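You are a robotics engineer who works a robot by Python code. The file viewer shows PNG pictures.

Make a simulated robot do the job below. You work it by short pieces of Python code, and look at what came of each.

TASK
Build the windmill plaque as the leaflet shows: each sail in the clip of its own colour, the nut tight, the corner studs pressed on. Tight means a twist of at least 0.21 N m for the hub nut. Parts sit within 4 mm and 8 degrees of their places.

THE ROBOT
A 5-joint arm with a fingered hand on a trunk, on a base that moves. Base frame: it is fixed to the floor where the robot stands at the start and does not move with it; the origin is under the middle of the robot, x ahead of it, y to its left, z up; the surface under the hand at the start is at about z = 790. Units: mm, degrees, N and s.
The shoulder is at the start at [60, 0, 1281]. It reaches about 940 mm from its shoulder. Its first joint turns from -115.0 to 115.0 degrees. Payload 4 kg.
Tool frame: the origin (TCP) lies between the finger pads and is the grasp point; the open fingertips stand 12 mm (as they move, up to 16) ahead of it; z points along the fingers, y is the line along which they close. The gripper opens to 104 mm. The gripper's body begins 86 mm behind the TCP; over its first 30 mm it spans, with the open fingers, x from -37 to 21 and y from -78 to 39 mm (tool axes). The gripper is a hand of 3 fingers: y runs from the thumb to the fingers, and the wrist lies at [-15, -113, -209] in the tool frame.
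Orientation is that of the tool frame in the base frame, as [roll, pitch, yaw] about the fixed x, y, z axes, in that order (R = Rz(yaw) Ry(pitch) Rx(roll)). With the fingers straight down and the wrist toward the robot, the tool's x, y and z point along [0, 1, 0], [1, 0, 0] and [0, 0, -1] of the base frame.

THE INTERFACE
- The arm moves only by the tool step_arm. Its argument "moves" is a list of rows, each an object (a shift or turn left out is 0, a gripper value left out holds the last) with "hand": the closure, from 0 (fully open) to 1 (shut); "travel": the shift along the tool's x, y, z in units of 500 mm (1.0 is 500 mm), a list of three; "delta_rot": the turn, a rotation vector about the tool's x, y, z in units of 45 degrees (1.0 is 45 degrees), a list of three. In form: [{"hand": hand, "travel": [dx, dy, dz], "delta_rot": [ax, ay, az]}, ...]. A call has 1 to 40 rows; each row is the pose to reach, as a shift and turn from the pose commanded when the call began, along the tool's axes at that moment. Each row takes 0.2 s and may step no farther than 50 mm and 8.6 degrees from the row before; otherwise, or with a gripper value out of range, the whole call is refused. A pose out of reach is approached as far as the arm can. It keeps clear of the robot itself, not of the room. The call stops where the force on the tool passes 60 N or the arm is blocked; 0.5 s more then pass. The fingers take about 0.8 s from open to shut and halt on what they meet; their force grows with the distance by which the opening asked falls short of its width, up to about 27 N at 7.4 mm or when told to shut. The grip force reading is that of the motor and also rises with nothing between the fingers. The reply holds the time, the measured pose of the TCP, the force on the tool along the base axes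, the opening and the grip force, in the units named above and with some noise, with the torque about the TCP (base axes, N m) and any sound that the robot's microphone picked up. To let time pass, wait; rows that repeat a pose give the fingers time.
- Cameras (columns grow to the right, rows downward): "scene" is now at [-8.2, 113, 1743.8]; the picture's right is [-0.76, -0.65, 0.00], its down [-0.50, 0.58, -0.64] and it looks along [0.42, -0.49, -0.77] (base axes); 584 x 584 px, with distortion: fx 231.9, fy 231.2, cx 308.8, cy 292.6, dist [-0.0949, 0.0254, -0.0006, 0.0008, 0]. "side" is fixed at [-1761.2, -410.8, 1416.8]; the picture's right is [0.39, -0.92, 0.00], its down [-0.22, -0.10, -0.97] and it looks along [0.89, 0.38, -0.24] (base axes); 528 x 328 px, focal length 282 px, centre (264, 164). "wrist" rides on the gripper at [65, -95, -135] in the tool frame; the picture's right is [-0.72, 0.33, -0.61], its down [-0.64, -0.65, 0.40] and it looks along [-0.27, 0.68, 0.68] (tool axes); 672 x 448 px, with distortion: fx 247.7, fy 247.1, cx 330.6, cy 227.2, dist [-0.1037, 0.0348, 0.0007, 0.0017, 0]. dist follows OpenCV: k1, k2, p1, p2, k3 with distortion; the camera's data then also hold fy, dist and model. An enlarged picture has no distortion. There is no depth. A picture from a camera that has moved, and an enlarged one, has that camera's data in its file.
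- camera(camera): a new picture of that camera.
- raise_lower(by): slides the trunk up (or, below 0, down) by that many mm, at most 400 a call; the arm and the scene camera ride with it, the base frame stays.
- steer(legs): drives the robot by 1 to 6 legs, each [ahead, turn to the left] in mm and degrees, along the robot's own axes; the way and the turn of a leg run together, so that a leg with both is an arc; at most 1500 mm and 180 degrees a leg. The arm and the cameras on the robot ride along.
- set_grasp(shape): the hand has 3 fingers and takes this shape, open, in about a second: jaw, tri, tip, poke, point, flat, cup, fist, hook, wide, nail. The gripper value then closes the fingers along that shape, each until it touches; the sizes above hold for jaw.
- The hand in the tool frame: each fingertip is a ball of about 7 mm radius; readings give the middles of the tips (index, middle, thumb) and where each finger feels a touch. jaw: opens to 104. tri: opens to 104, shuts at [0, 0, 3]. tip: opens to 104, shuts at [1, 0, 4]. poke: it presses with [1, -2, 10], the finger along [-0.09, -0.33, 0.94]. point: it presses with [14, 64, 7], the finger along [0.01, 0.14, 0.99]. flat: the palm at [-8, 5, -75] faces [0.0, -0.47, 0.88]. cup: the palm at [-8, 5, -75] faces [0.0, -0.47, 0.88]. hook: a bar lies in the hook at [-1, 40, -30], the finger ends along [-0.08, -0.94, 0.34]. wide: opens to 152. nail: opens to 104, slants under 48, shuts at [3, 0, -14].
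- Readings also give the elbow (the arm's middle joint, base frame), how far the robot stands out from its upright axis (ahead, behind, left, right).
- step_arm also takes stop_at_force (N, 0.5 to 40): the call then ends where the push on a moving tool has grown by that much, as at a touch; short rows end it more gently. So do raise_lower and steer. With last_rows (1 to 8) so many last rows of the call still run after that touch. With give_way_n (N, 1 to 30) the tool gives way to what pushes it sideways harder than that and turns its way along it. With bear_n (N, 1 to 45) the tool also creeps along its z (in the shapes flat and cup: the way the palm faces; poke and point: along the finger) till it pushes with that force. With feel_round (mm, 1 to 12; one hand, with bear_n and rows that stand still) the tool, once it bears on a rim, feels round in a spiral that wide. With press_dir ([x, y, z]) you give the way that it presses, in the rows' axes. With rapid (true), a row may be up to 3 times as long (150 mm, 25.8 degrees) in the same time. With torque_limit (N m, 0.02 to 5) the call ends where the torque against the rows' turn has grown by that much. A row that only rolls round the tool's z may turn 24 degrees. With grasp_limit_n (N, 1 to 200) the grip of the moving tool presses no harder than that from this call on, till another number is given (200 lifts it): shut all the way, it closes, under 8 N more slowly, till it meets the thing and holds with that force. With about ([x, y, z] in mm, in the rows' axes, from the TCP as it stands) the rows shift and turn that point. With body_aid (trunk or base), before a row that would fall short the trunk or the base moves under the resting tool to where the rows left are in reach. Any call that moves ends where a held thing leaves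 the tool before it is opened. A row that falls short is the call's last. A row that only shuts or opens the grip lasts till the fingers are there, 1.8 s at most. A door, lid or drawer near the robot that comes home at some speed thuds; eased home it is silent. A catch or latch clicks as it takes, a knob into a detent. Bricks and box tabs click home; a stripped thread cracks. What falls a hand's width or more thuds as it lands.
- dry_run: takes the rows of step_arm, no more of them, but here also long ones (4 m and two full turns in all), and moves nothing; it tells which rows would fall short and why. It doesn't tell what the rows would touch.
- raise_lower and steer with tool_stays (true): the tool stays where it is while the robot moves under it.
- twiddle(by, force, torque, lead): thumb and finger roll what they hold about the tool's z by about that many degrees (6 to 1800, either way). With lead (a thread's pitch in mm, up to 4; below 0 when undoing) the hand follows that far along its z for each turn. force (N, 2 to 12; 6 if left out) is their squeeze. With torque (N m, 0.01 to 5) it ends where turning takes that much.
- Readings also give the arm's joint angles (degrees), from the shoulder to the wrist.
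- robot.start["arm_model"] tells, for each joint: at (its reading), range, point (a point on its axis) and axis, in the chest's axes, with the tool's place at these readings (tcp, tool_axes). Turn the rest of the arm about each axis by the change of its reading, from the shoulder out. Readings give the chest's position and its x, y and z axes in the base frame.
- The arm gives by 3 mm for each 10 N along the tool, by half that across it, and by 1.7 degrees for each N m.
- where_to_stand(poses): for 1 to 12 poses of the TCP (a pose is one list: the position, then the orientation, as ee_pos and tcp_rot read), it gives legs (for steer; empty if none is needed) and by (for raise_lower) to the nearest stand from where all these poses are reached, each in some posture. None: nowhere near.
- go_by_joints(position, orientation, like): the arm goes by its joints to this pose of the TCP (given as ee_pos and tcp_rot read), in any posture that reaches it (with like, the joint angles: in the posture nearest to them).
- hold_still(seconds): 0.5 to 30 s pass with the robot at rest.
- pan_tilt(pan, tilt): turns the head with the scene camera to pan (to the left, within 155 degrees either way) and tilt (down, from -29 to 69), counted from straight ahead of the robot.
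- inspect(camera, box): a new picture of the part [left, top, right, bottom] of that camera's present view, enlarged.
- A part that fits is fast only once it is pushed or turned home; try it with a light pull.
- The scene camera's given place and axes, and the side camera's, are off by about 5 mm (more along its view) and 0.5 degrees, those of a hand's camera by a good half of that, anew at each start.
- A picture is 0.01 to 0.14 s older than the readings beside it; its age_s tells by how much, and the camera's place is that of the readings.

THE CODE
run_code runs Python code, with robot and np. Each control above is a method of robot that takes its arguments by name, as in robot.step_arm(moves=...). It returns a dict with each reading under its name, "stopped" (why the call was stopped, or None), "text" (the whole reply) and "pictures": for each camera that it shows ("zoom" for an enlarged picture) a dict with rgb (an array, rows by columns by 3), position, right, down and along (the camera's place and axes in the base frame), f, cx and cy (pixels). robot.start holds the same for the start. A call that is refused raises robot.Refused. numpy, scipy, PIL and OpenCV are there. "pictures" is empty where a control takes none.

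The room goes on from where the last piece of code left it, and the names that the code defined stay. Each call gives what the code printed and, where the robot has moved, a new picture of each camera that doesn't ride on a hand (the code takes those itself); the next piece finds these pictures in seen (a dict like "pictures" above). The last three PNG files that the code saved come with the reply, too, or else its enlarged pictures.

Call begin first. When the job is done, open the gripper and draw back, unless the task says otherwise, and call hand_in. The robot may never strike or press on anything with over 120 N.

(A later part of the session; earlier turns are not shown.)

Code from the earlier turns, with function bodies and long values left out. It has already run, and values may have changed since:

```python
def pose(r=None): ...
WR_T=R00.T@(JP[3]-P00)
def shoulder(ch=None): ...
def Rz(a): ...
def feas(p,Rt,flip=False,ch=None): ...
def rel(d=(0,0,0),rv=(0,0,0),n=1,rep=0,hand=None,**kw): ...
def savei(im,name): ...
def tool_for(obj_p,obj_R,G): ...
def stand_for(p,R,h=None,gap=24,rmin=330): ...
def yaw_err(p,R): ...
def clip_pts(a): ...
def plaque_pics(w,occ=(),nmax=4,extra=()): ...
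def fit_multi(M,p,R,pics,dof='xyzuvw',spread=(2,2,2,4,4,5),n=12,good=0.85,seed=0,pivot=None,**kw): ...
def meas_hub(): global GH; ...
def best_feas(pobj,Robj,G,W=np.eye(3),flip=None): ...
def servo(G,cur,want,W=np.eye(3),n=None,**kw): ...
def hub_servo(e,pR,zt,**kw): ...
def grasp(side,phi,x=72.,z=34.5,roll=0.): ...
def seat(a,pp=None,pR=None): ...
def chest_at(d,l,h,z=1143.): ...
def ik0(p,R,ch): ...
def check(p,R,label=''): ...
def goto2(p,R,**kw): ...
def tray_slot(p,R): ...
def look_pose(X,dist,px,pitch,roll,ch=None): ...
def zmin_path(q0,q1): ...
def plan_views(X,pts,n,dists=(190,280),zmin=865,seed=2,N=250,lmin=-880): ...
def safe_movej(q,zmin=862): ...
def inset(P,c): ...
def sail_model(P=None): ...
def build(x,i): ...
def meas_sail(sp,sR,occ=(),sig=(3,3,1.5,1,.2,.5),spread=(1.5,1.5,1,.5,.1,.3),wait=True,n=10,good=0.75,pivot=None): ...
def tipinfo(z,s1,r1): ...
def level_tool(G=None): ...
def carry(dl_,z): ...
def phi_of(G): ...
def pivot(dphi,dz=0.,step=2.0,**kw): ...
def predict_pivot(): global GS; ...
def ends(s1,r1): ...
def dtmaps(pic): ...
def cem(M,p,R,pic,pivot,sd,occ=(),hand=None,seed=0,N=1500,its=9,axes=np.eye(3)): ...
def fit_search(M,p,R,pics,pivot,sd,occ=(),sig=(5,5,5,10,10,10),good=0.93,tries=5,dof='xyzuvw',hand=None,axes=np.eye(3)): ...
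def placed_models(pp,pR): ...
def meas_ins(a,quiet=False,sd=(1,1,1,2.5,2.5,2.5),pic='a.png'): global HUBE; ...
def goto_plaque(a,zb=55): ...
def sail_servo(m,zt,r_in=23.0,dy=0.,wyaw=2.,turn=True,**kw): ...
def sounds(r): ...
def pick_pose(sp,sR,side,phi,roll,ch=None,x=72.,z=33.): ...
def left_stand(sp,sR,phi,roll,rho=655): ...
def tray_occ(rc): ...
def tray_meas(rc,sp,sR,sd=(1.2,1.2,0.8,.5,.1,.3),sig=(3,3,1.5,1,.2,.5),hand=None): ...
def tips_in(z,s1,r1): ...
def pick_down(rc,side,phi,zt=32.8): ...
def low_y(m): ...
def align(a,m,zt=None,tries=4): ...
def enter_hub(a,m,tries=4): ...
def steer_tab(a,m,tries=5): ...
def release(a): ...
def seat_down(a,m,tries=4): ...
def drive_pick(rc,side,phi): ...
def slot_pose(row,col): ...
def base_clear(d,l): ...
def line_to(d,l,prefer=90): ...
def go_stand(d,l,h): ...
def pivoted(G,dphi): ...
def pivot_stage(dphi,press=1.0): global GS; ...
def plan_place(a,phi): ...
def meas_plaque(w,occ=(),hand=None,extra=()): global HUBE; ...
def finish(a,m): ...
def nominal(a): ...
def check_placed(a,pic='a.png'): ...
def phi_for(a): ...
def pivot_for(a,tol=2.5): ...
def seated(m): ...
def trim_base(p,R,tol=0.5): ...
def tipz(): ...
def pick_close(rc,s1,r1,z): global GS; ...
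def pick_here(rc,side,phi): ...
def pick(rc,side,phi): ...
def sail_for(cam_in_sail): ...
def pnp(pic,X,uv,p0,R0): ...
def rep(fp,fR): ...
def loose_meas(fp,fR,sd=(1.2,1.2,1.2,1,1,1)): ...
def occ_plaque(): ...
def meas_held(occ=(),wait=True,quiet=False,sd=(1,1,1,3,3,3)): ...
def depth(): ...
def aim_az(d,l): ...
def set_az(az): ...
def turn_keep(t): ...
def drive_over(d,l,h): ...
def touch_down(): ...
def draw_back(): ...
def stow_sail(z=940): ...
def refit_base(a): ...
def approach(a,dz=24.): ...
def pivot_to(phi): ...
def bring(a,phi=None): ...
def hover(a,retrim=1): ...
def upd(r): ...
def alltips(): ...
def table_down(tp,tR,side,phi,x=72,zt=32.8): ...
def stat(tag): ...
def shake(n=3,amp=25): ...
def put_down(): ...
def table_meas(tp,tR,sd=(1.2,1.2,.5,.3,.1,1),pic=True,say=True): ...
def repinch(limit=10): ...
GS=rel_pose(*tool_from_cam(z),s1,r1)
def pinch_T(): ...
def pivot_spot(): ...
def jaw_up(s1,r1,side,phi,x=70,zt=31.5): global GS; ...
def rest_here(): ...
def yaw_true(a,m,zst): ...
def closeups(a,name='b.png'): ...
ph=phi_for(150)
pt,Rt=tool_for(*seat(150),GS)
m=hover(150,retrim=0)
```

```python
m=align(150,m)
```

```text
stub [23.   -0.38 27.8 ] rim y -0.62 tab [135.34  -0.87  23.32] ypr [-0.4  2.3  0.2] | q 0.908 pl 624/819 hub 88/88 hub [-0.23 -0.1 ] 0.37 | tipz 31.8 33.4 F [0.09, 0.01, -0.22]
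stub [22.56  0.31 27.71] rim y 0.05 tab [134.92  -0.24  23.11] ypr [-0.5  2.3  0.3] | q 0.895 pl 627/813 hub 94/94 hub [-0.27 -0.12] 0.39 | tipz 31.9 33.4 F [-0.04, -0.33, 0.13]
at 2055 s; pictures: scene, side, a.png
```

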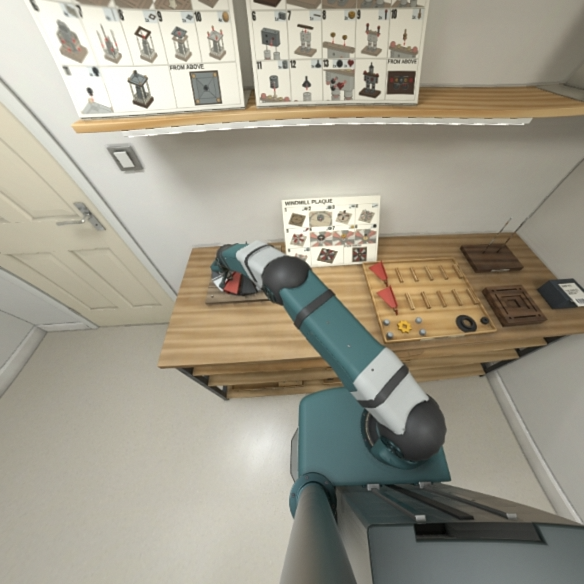

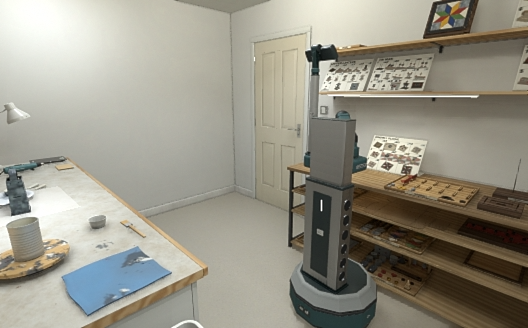

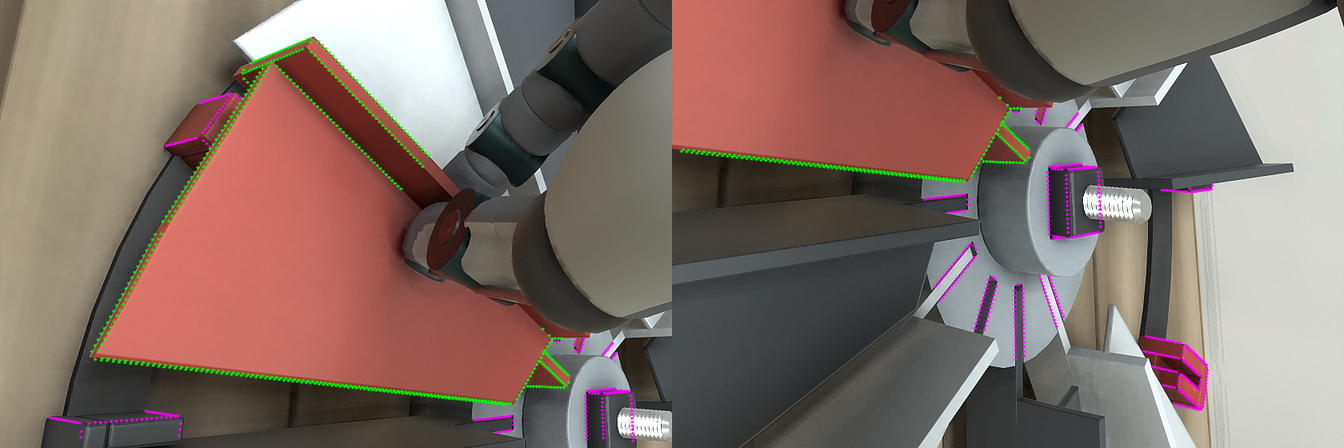

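```python
m,ok=finish(150,m); print(ok)
```

```text
stub [22.8   0.39 21.77] rim y 0.26 tab [135.13   0.3   17.69] ypr [-0.2  2.1  0.1] | q 0.907 pl 728/924 hub 137/137 hub [-0.2  -0.09] 0.25 | tipz 31.8 33.4 F [-0.06, 0.14, -0.27]
stub [22.82 -0.38  8.9 ] rim y -0.42 tab [135.23   0.03   9.86] ypr [ 0.1 -0.5  0.4] | q 0.966 pl 737/917 hub 157/157 hub [-0.19 -0.05] 0.21 | tipz 32.3 33.3 F [-0.05, -0.59, 1.16]
placed 150 stub [22.63 -0.24  8.7 ] tab [134.91  -0.19   9.3 ] ypr [ 0.  -0.3 -2.9] q 0.933 plaque [748.18 213.43 808.65] -0.65
True
at 2065 s; pictures: scene, side, a.png
```

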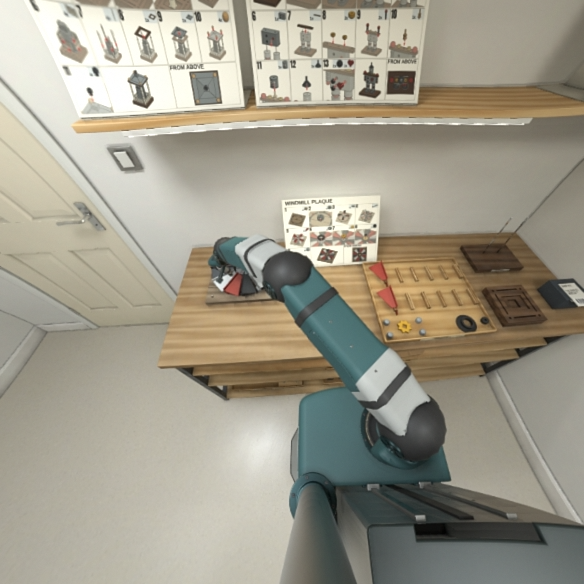

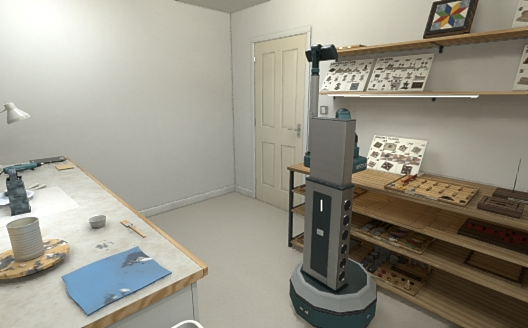

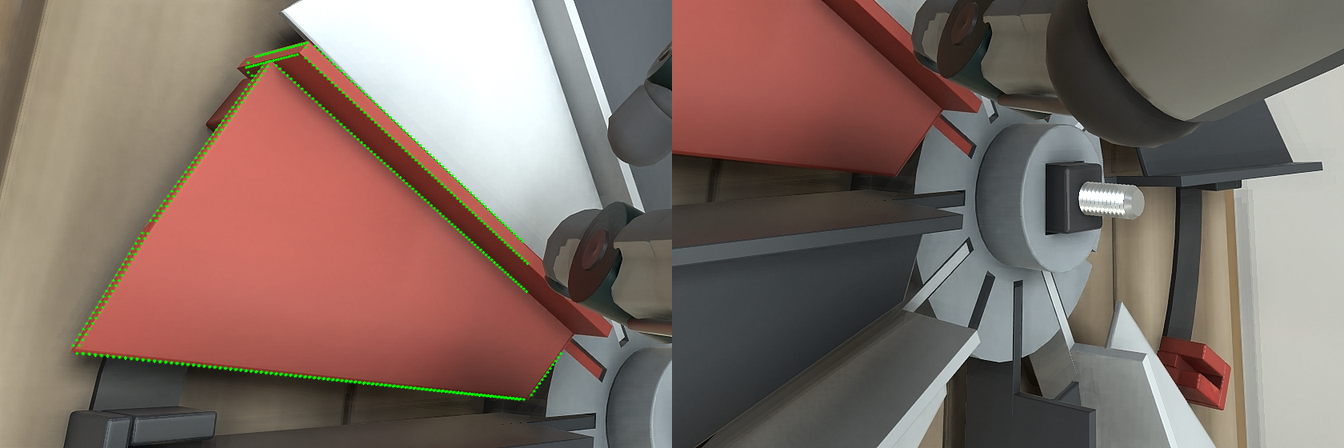

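```python
draw_back(); o=pick(('F',1),'R',44); rel((0,0,50),n=4); o=meas_held(); print(depth()); plan_place(330,phi_of(GS))
```

```text
base [   3.  -860.1    6.1] [-320.8, -798.6, -16.0] [-319.4, -798.6, 1142.7] t 2086.8
skew -0.9
hover q 0.943 off [-1.44  1.56  1.35] (array([69.5, 14.1, 53.1]), array([ 67.8, -17. ,  52.9]))
down q 0.975 (array([73.2, 15.8, 38.4]), array([ 71.4, -15.3,  38.2])) [0.29, 0.1, -0.05] False
down q 0.971 (array([72.5, 16.2, 31.7]), array([ 70.8, -14.9,  31.5])) [-0.19, 0.58, -0.45] False
held q 0.944 dturn [-0.5  0.4  0.2] ypr [-0.1  0.1 -3. ] phi 44.2 tips [72.1  7.2 32.8] [72.9 -5.6 33.1] gf 9.7 F [0.67, -2.12, 3.19]
held q 0.931 dturn [-0.2 -1.6 -0.1] ypr [-0.1 -1.4 -3.3] phi 42.6 tips [71.6  7.8 32.7] [72.5 -6.6 33.6] gf 5.0 F [0.2, 0.55, -0.38]
held q 0.962 dturn [-5.5  0.9 -0.5] ypr [-0.7 -0.6 -8.9] phi 43.8 tips [71.8  8.3 33.4] [72.8 -6.1 33. ] gf 5.0 F [-0.1, 0.12, -0.19]
held q 0.961 dturn [-0.  -0.  -0.1] ypr [-0.8 -0.5 -8.9] phi 43.8 tips [71.6  8.1 33.5] [72.7 -6.3 33. ] gf 4.6 F [-0.19, 0.22, -0.1]
33.51127841319955
plan 330 43.765427622322 stand [   3. -113.   20.  620.] az 20
at 2104 s; pictures: scene, side, a.png
```

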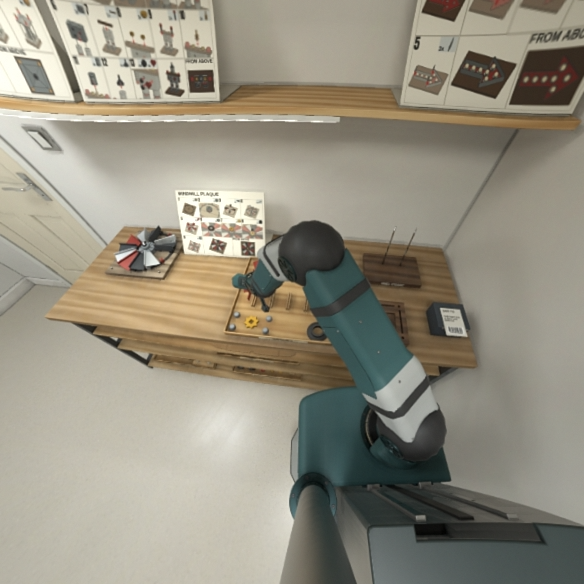

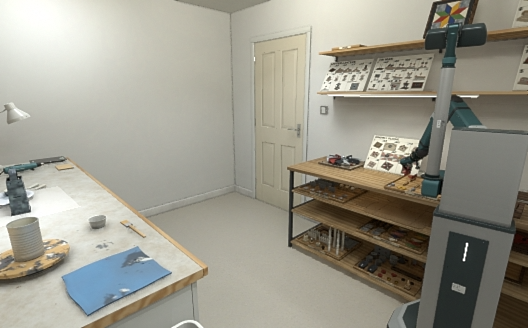

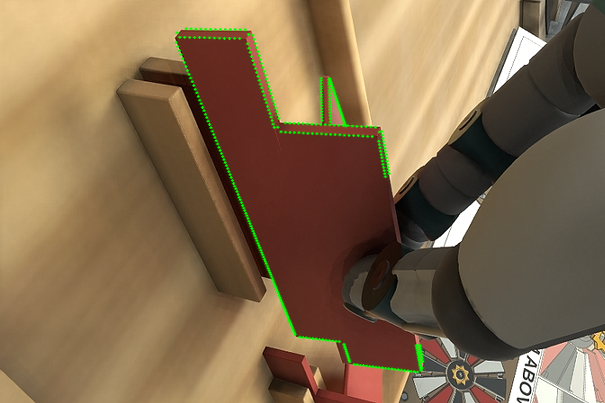

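```python
m=bring(330)
```

```text
held q 0.954 dturn [ 0.2  0.1 -0.1] ypr [-50.7  -0.    0.2] phi 43.8 tips [71.4  8.  33.5] [72.5 -6.4 33.1] gf 4.5 F [-0.1, 0.07, -0.26]
plan 330 43.806525874909156 stand [   4. -114.   20.  620.] az 20
base [   1.4 -111.9   20.1]
held q 0.954 dturn [ 0.7  0.6 -0.8] ypr [-51.4   0.9   0.3] phi 44.3 tips [71.   6.7 32.8] [70.6 -6.8 33.2] gf 4.4 F [0.04, 0.22, -0.13]
turn left over [-0.3  0.  -0.5]
stub [22.79  1.08 32.14] rim y 0.99 tab [135.14  -0.    31.83] ypr [-0.5  0.2 -0.5] | q 0.921 pl 599/859 hub 160/163 hub [ 0.   -0.15] -0.15 | tipz 32.8 33.0 F [-0.01, -0.04, -0.31]
yaw err at hover 0.5
at 2160 s; pictures: scene, side, a.png
```

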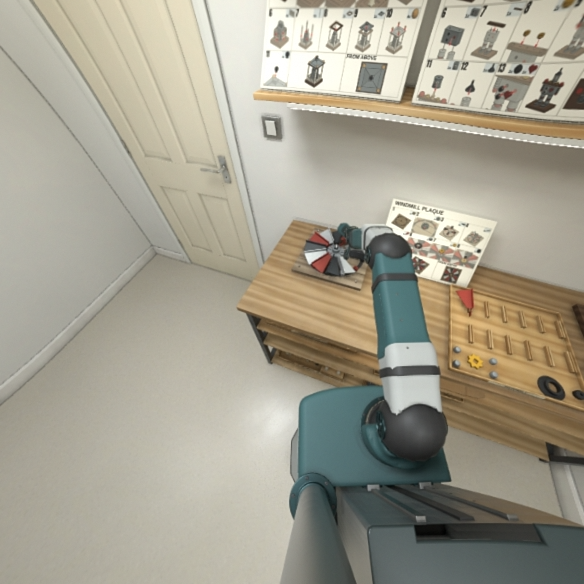

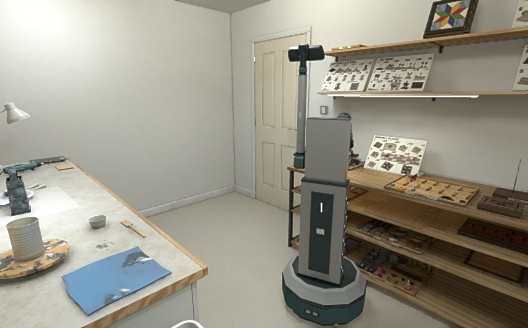

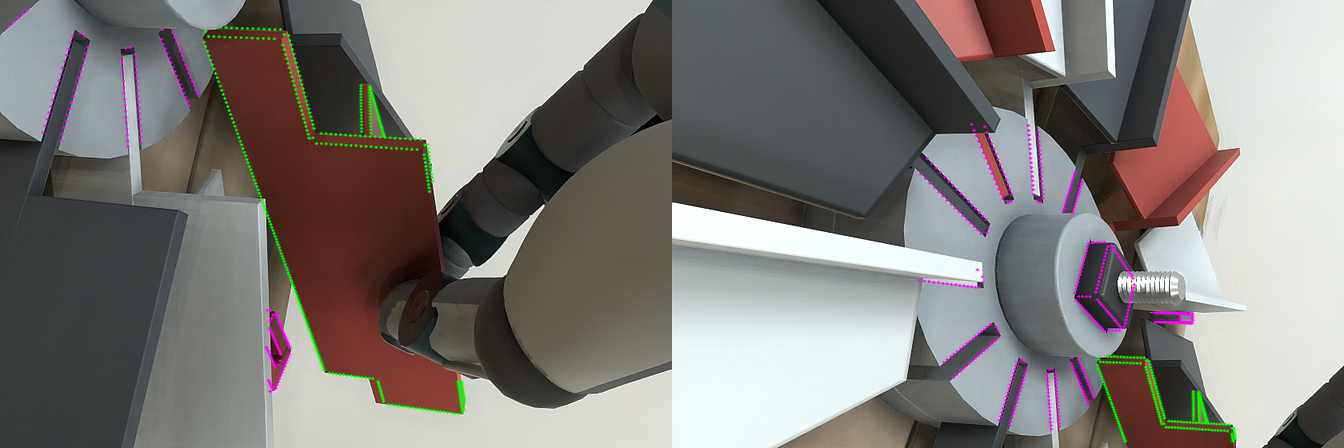

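```python
m=align(330,m); m,ok=enter_hub(330,m); print(ok)
if ok: m=steer_tab(330,m)
```

```text
stub [22.9   0.53 28.3 ] rim y 0.49 tab [135.29  -0.13  29.34] ypr [-0.3 -0.5 -0.1] | q 0.915 pl 483/684 hub 148/153 hub [ 0.05 -0.12] -0.14 | tipz 32.8 33.0 F [-0.26, 0.04, 0.02]
stub [23.26  1.25 26.14] rim y 1.17 tab [135.63   0.67  27.48] ypr [-0.3 -0.7 -0.1] | q 0.91 pl 537/766 hub 198/204 hub [ 0.08 -0.05] -0.03 | tipz 32.8 33.1 F [-0.01, -0.2, -0.13]
stub [21.9  -2.72 27.27] rim y -2.77 tab [134.32  -3.42  28.29] ypr [-0.3 -0.5 -0.2] | q 0.922 pl 439/663 hub 134/136 hub [ 0.12 -0.1 ] -0.15 | tipz 32.8 33.1 F [-0.09, 0.15, 0.13]
stub [23.25  0.7  26.78] rim y 0.64 tab [135.68   0.04  27.84] ypr [-0.3 -0.5 -0.1] | q 0.895 pl 453/669 hub 145/152 hub [ 0.13 -0.07] -0.11 | tipz 32.9 33.1 F [-0.26, -0.17, -0.3]
stub [24.75  1.54 20.62] rim y 1.62 tab [137.14   2.1   21.4 ] ypr [ 0.3 -0.4 -0.5] | q 0.921 pl 524/740 hub 192/198 hub [ 0.13 -0.01] -0.02 | tipz 32.9 33.1 F [-0.32, 0.03, -0.57]
True
stub [22.81 -1.09 18.86] rim y -1.22 tab [135.14  -1.6   19.99] ypr [-0.3 -0.6 -0.3] | q 0.929 pl 463/650 hub 149/155 hub [0.07 0.02] 0.12 | tipz 32.9 33.1 F [0.21, 0.09, 0.13]
stub [22.84 -0.63 17.87] rim y -0.76 tab [135.18  -1.04  19.15] ypr [-0.3 -0.7 -0.3] | q 0.912 pl 514/692 hub 165/170 hub [0.1  0.04] 0.16 | tipz 32.9 33.1 F [-0.06, 0.18, -0.34]
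stub [23.12  1.19 17.36] rim y 1.28 tab [135.46   2.36  18.34] ypr [ 0.5 -0.5 -0.9] | q 0.912 pl 539/712 hub 185/192 hub [0.12 0.07] 0.19 | tipz 32.9 33.0 F [0.3, 0.1, -0.24]
stub [21.96 -1.17 18.43] rim y -1.40 tab [134.3   -2.1   20.12] ypr [-0.6 -0.9 -0.4] | q 0.908 pl 520/715 hub 180/185 hub [0.12 0.06] 0.2 | tipz 32.9 33.1 F [-0.41, -0.01, -0.22]
stub [23.86  1.19 17.43] rim y 1.12 tab [136.2    1.39  19.06] ypr [-0.  -0.8 -0.7] | q 0.924 pl 525/735 hub 188/203 hub [0.12 0.07] 0.22 | tipz 32.9 33.0 F [-0.08, -0.38, -0.38]
at 2173 s; pictures: scene, side, a.png
```

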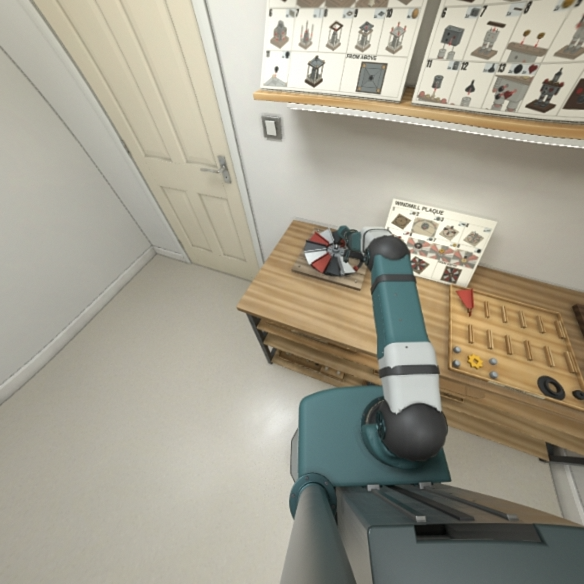

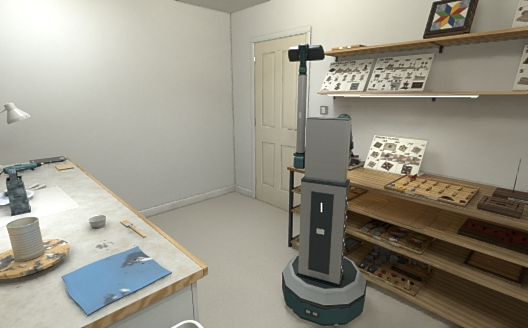

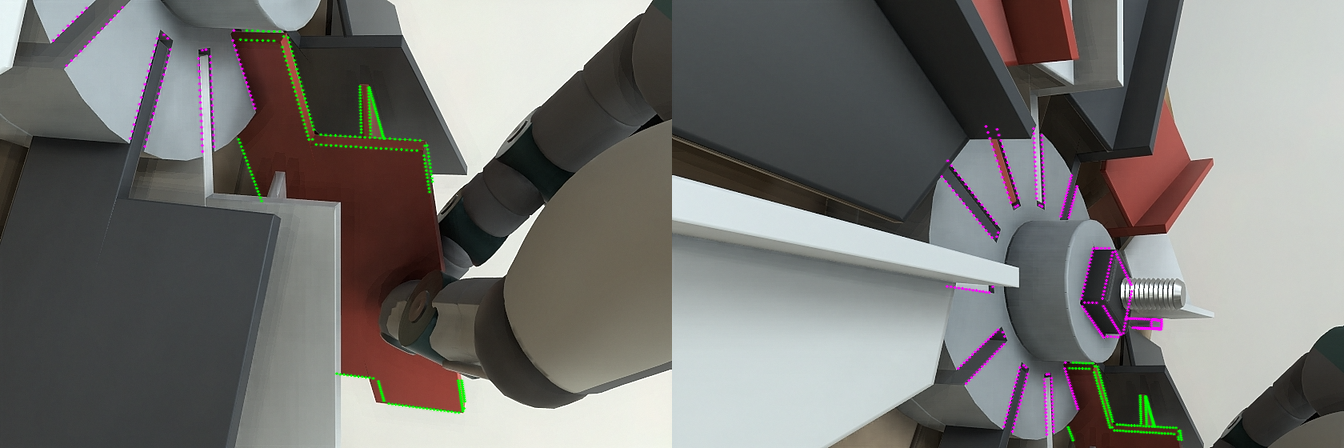

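```python
Fp=m['pl'][1]@Rz(330)
r=rel(Fp@[-0.5,0,-11],n=13,stop_at_force=3); print(r['stopped']); m=meas_ins(330); print(seated(m))
```

```text
stopped in row 7: the force on the tool changed by as much as was asked; the commanded pose now lies on the row's line, as far along as the tool got
stub [22.56 -1.41 13.02] rim y -1.38 tab [134.8   -0.58  18.11] ypr [ 0.3 -2.6  0.8] | q 0.932 pl 516/705 hub 179/184 hub [0.1  0.04] 0.23 | tipz 32.9 33.1 F [-0.62, 1.01, 0.86]
False
at 2176 s; pictures: scene, side, a.png
```

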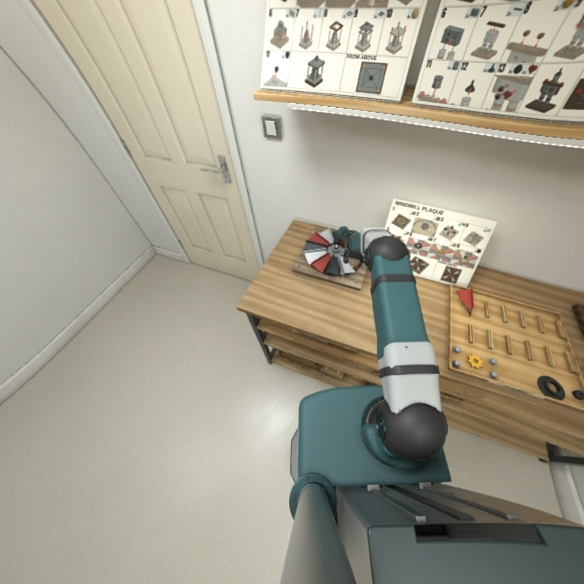

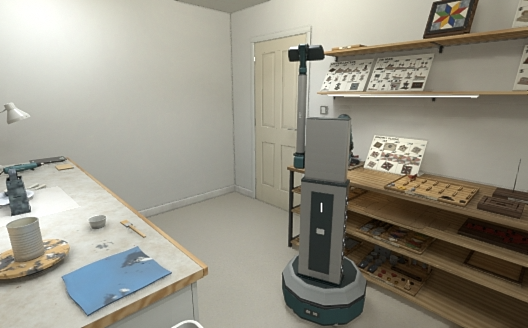

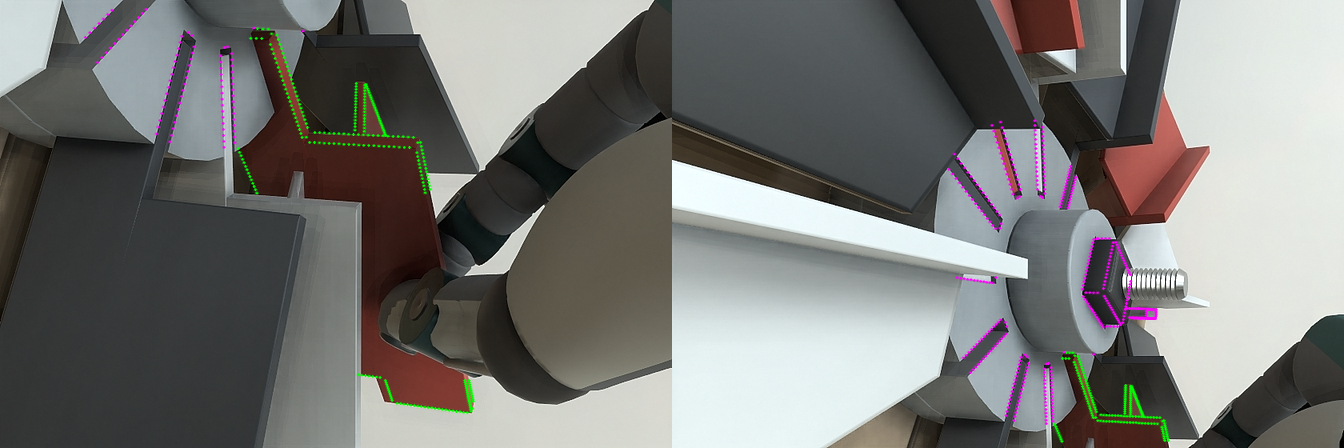

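```python
def wiggle(dirv,amp,bear=2.0,step=0.4,down=(0,0,-1),cycles=1):
    p,R=pose(); u=R.T@np.array(dirv,float); n=int(round(amp/step))
    seq=(list(range(1,n+1))+list(range(n-1,-n-1,-1))+list(range(-n+1,1)))*cycles+[0,0]
    rows=[{'travel':list(map(float,u*k*step/500))} for k in seq][:40]
    return upd(robot.step_arm(moves=rows,bear_n=bear,press_dir=list(map(float,R.T@np.array(down,float)))))
p0=pose()[0]; r=wiggle(Fp[:,1],2.0); print(r['text']); print(Fp.T@(pose()[0]-p0)); m=meas_ins(330); print(seated(m))
```

```text
time_s: 2180.2
ee_pos: [828.2, -155.6, 853.4]
tcp_rot: [168.3, 44.4, 119.5]
contact_force: [-0.5, 0.8, 1.6]
mean force: [0.16, -0.02, 0.6]
ft_torque: [0.01, -0.01, -0.03]
width: 0.3
gripper_force: 4.7
shape: tip
fingertips: [[1.2, 5.4, 3.9], [-8.7, -2.5, -56.9], [-0.1, -7.1, 2.2]]
touch: [[0.5, 1.7, 3.6], -, [1.0, -1.8, 3.1]]
joint angles: [0.2, 72.2, 0.0, 61.3, 0.0, -15.4, -52.4]
elbow: [357.4, -122.0, 1211.7]
joints allow a turn about the tool's z of: [0.0, 0.0]
trunk travel left (down, up): [-656.0, 334.0]
robot x, y, heading: [-33.5, -105.8, -2.2]
stands out: [892.0, 286.0, 326.0, 326.0]
chest position: [-40.5, -104.3, 1143.0]
chest axes: [[0.9994, -0.0336, 0.0001], [0.0336, 0.9994, -0.0001], [-0.0001, 0.0001, 1.0]]
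head pan, tilt: [0.0, 55.0]
[ 1.36  0.07 -8.5 ]
stub [23.09  2.22  8.09] rim y 2.14 tab [135.46   2.24   8.14] ypr [-0.1 -0.   1.3] | q 0.983 pl 520/727 hub 192/202 hub [0.13 0.04] 0.19 | tipz 32.5 33.1 F [0.06, -0.12, 1.81]
True
at 2181 s; pictures: scene, side, a.png
```

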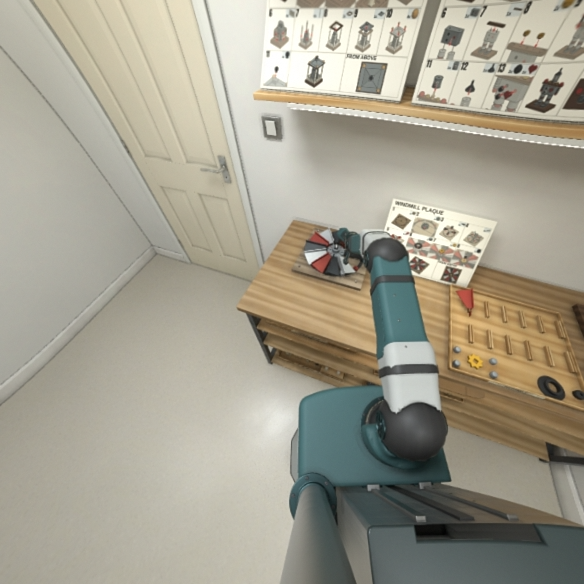

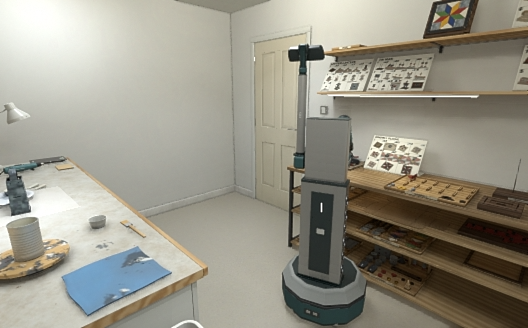

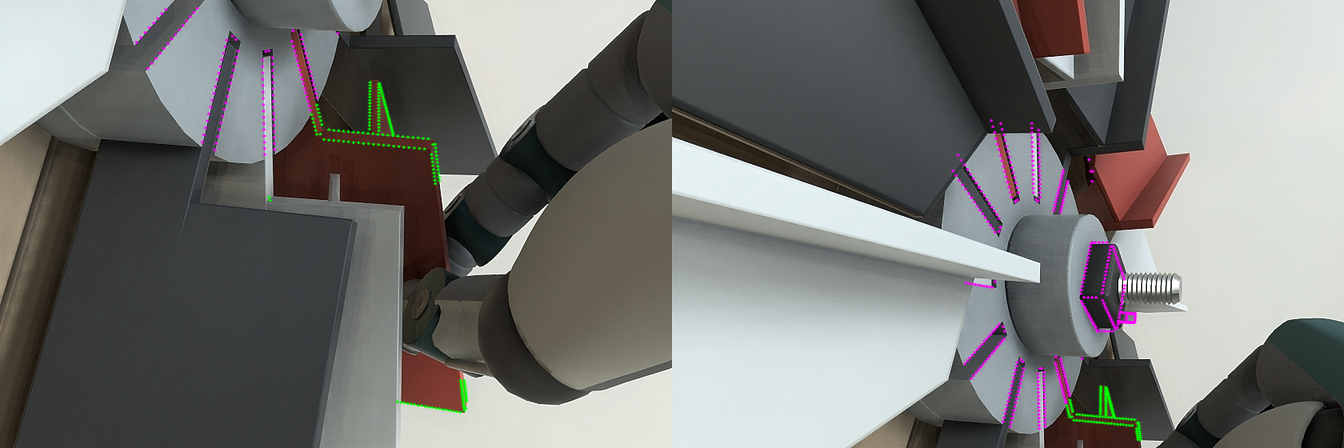

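```python
release(330)
```

```text
placed 330 stub [22.4  -0.56  8.82] tab [134.67  -0.26   8.09] ypr [ 0.2  0.4 -3.3] q 0.932 plaque [747.25 213.09 807.61] -0.52
at 2184 s; pictures: scene, side, a.png
```

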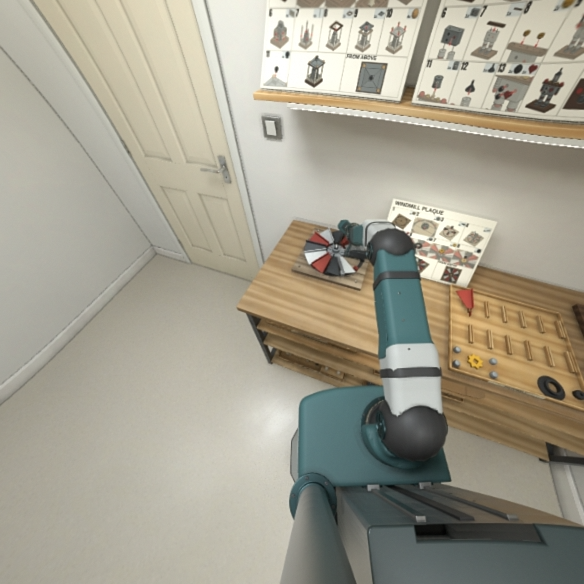

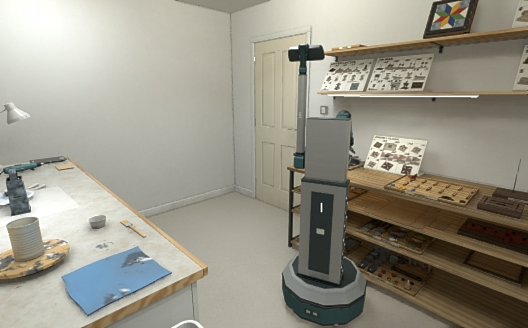

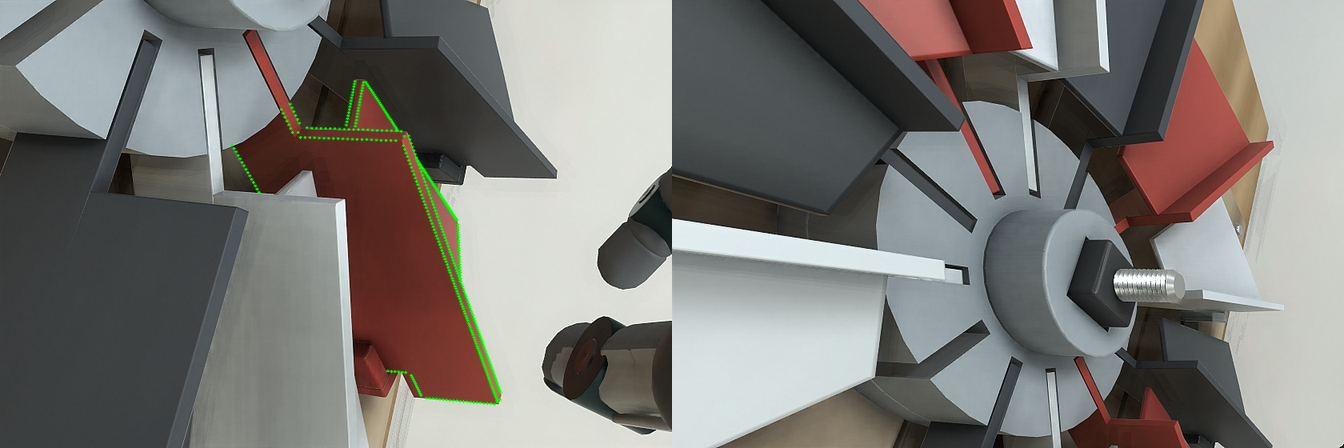

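```python
draw_back(); o=pick(('B',1),'R',44); rel((0,0,50),n=4); o=meas_held(); print(depth()); plan_place(240,0)
```

```text
base [   4.8 -881.     5.4] [-326.0, -821.6, -16.9] [-325.6, -818.6, 1143.0] t 2203.9
skew -7.4
hover q 0.948 off [-2.22  1.42  0.09] (array([77.2, 12.4, 53.4]), array([ 72. , -18.5,  52.7]))
down q 0.972 (array([74.7, 15.6, 36.7]), array([ 69.7, -15.3,  36. ])) [0.36, -0.07, -0.37] False
down q 0.97 (array([75. , 14.8, 34.2]), array([ 69.9, -16. ,  33.5])) [-0.28, -0.23, 0.23] False
held q 0.938 dturn [2.5 0.2 0.1] ypr [-0.2  0.1 -0. ] phi 43.6 tips [73.9  6.7 33. ] [72.  -7.  34.1] gf 10.0 F [1.0, 0.55, -0.14]
held q 0.943 dturn [0.5 1.8 0. ] ypr [-0.3  1.7  0.5] phi 45.5 tips [73.8  6.5 33.1] [71.6 -6.3 34.8] gf 10.3 F [0.37, 0.08, -0.57]
held q 0.959 dturn [-3.6 -1.5 -2.9] ypr [-3.   0.3 -3.1] phi 44.0 tips [73.8  6.9 33.3] [72.4 -6.  34.3] gf 10.4 F [0.1, -0.61, 0.1]
held q 0.95 dturn [-0.6 -0.2 -2.3] ypr [-5.3 -0.1 -3.6] phi 43.8 tips [73.9  7.  33.9] [71.9 -6.3 33.4] gf 10.1 F [0.0, -0.27, -0.22]
33.91555891318885
plan 240 0 stand [ 21. 582. -31. 638.] az -35
at 2220 s; pictures: scene, side, a.png
```

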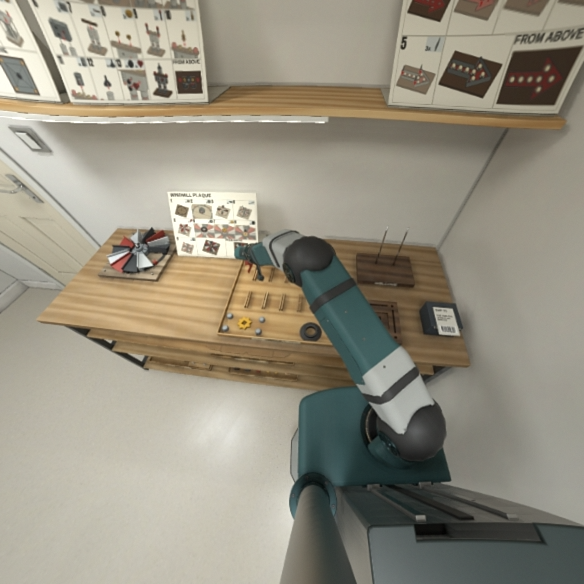

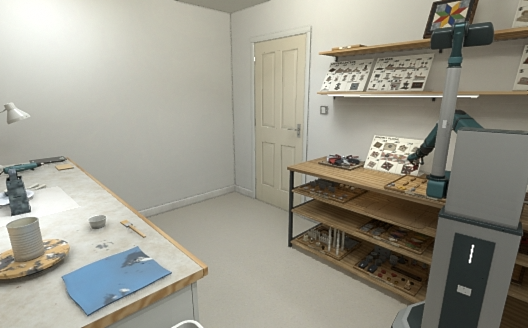

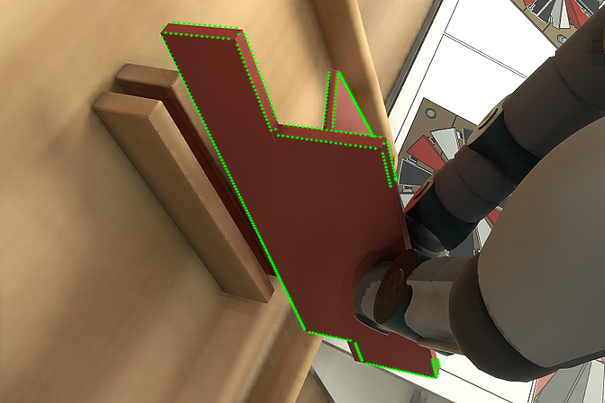

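```python
m=bring(240,phi=-10)
```

```text
held q 0.943 dturn [-2.7 -0.2 -2.8] ypr [-49.4  -0.1  -3.2] phi 43.6 tips [73.   6.9 34.3] [72.3 -6.2 33.4] gf 10.0 F [0.09, 0.06, -0.44]
plan 240 -10 stand [ 11. 397. -20. 542.] az -23
base [ 10.1 396.2 -20.5]
held q 0.936 dturn [ 0.5  0.7 -2.5] ypr [-64.7   0.4  -2.5] phi 44.1 tips [71.   6.5 33.9] [72.1 -5.7 33.8] gf 9.9 F [-0.32, -0.21, -0.1]
held q 0.943 dturn [-0.2 -0.   0.1] ypr [-95.6   0.   -0.1] phi 44.1 tips [71.   6.4 33.9] [72.1 -5.8 33.8] gf 10.1 F [-0.02, 0.41, -0.31]
held q 0.882 dturn [ 0.7  8.2 -0.1] ypr [-144.9    8.9    0.1] phi -3.6 tips [70.5  5.6 33.1] [71.4 -7.2 33.6] gf 10.0 F [-0.28, 0.04, -0.2]
new stand [ 12. 500. -20. 582.]
base [ 12.6 497.2 -20.2]
yaw err -7.7 -> -0.2
turn left over [ 0.2 -0.3  0.4]
stub [27.88 -0.07 33.36] rim y -0.04 tab [140.24   0.11  32.67] ypr [0.1 0.4 0.1] | q 0.863 pl 803/1073 hub 204/206 hub [-0.06 -0.06] 0.02 | tipz 32.8 32.9 F [0.22, 0.07, 0.33]
yaw err at hover -0.7
at 2337 s; pictures: scene, side, a.png
```

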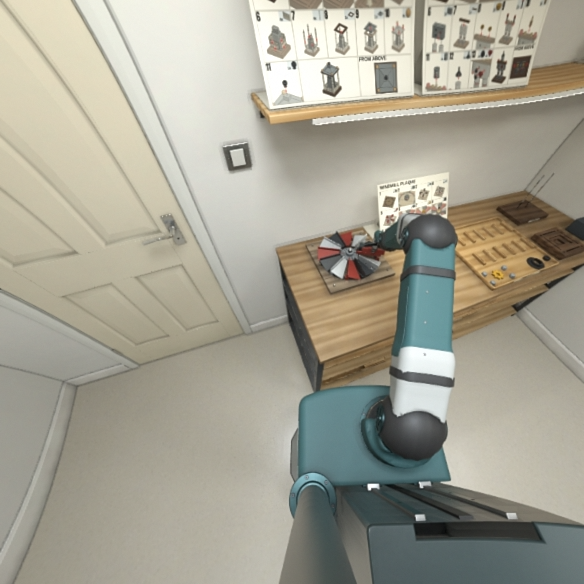

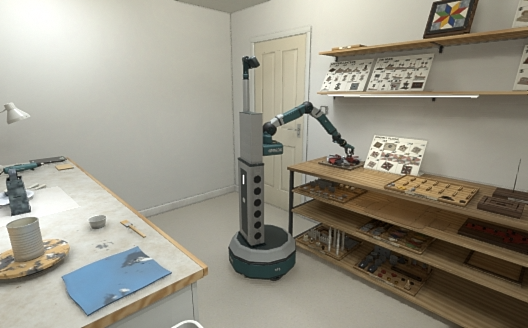

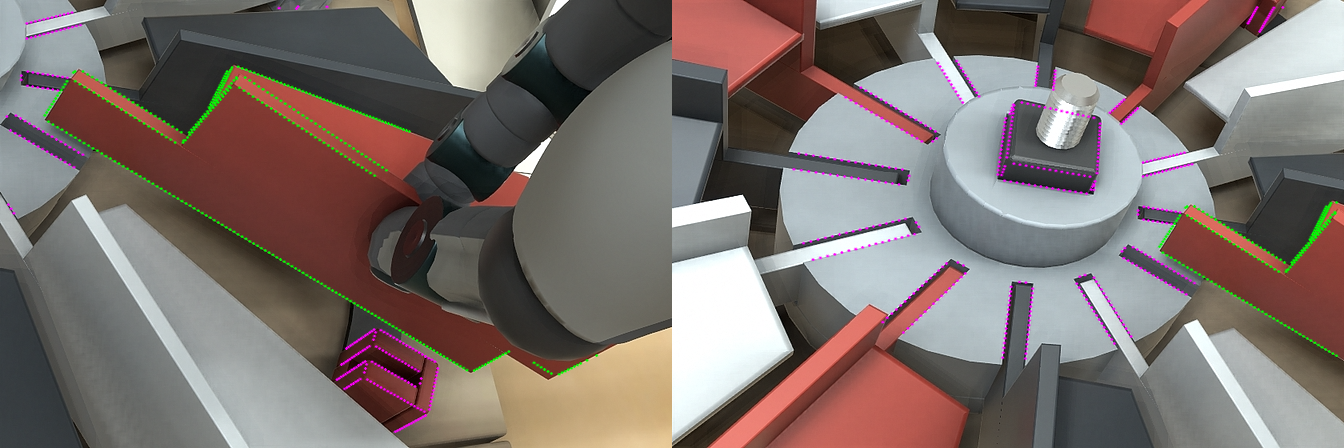

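```python
m=align(240,m); m,ok=finish(240,m); print(ok)
```

```text
stub [23.02 -0.56 28.85] rim y -0.42 tab [135.38   0.39  27.23] ypr [0.5 0.8 0. ] | q 0.893 pl 788/1034 hub 203/203 hub [-0.11 -0.04] 0.06 | tipz 32.6 32.7 F [0.69, -0.13, -0.54]
stub [22.62 -0.41 26.93] rim y -0.25 tab [135.     0.68  24.72] ypr [ 0.6  1.1 -0. ] | q 0.86 pl 779/984 hub 236/236 hub [-0.15 -0.06] 0.06 | tipz 32.5 32.6 F [-0.19, 0.04, -0.36]
stub [21.54 -1.43 22.05] rim y -0.99 tab [133.9    1.47  19.45] ypr [ 1.5  1.3 -0.6] | q 0.905 pl 698/935 hub 166/166 hub [-0.2  -0.05] 0.06 | tipz 32.5 32.5 F [0.02, -0.07, -0.34]
stub [22.75 -1.24 21.63] rim y -0.99 tab [135.16   0.49  19.44] ypr [ 0.9  1.1 -0.3] | q 0.86 pl 836/1101 hub 232/232 hub [-0.22 -0.06] 0.1 | tipz 32.4 32.5 F [-0.02, 0.0, -0.04]
stub [22.65 -1.31 15.47] rim y -1.15 tab [135.09  -0.24  16.91] ypr [ 0.6 -0.7 -1.2] | q 0.912 pl 737/982 hub 185/187 hub [-0.24 -0.06] 0.09 | tipz 32.3 31.2 F [1.99, 1.64, 2.01]
on the clip
stub [22.82 -1.15 19.91] rim y -0.98 tab [135.23   0.15  17.67] ypr [ 0.7  1.1 -0.7] | q 0.853 pl 798/1052 hub 229/232 hub [-0.21 -0.06] 0.14 | tipz 32.5 31.5 F [-0.2, -0.01, -0.39]
stub [21.96 -0.9   9.95] rim y -0.80 tab [134.43  -0.25   8.65] ypr [ 0.4  0.7 -1.2] | q 0.847 pl 731/1012 hub 184/185 hub [-0.29 -0.06] 0.09 | tipz 31.9 31.4 F [0.05, 0.06, 1.18]
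placed 240 stub [22.23 -1.68 10.57] tab [134.49  -0.68   8.81] ypr [ 0.5  0.9 -3.2] q 0.889 plaque [748.07 213.2  810.45] -0.63
True
at 2354 s; pictures: scene, side, a.png
```

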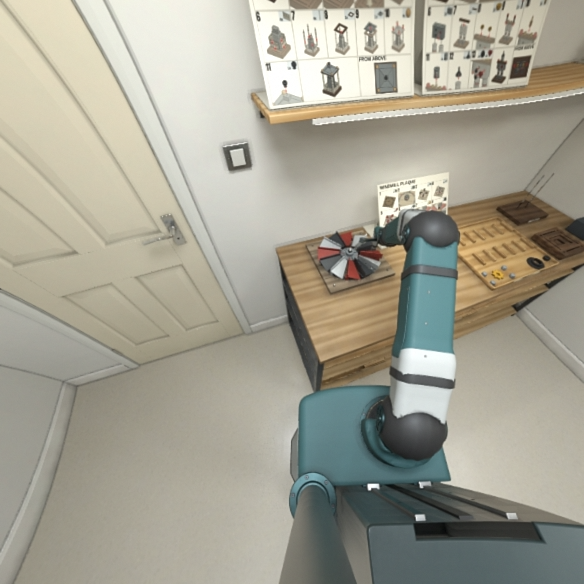

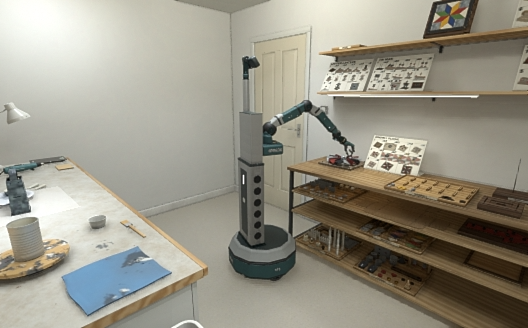

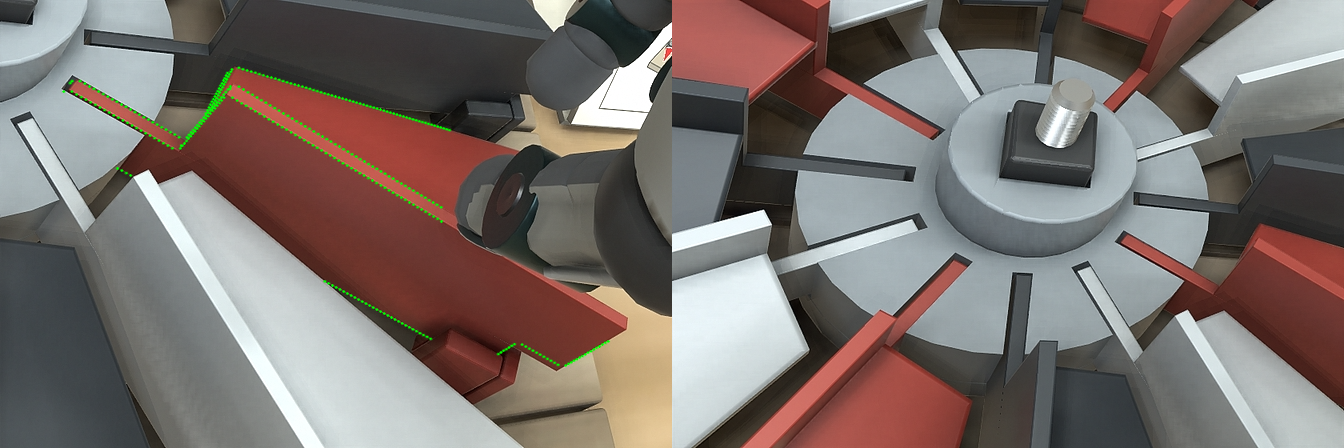

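```python
savei(np.zeros((8,8,3),np.uint8),'a.png')
```

```text
at 2354 s; pictures: a.png
```

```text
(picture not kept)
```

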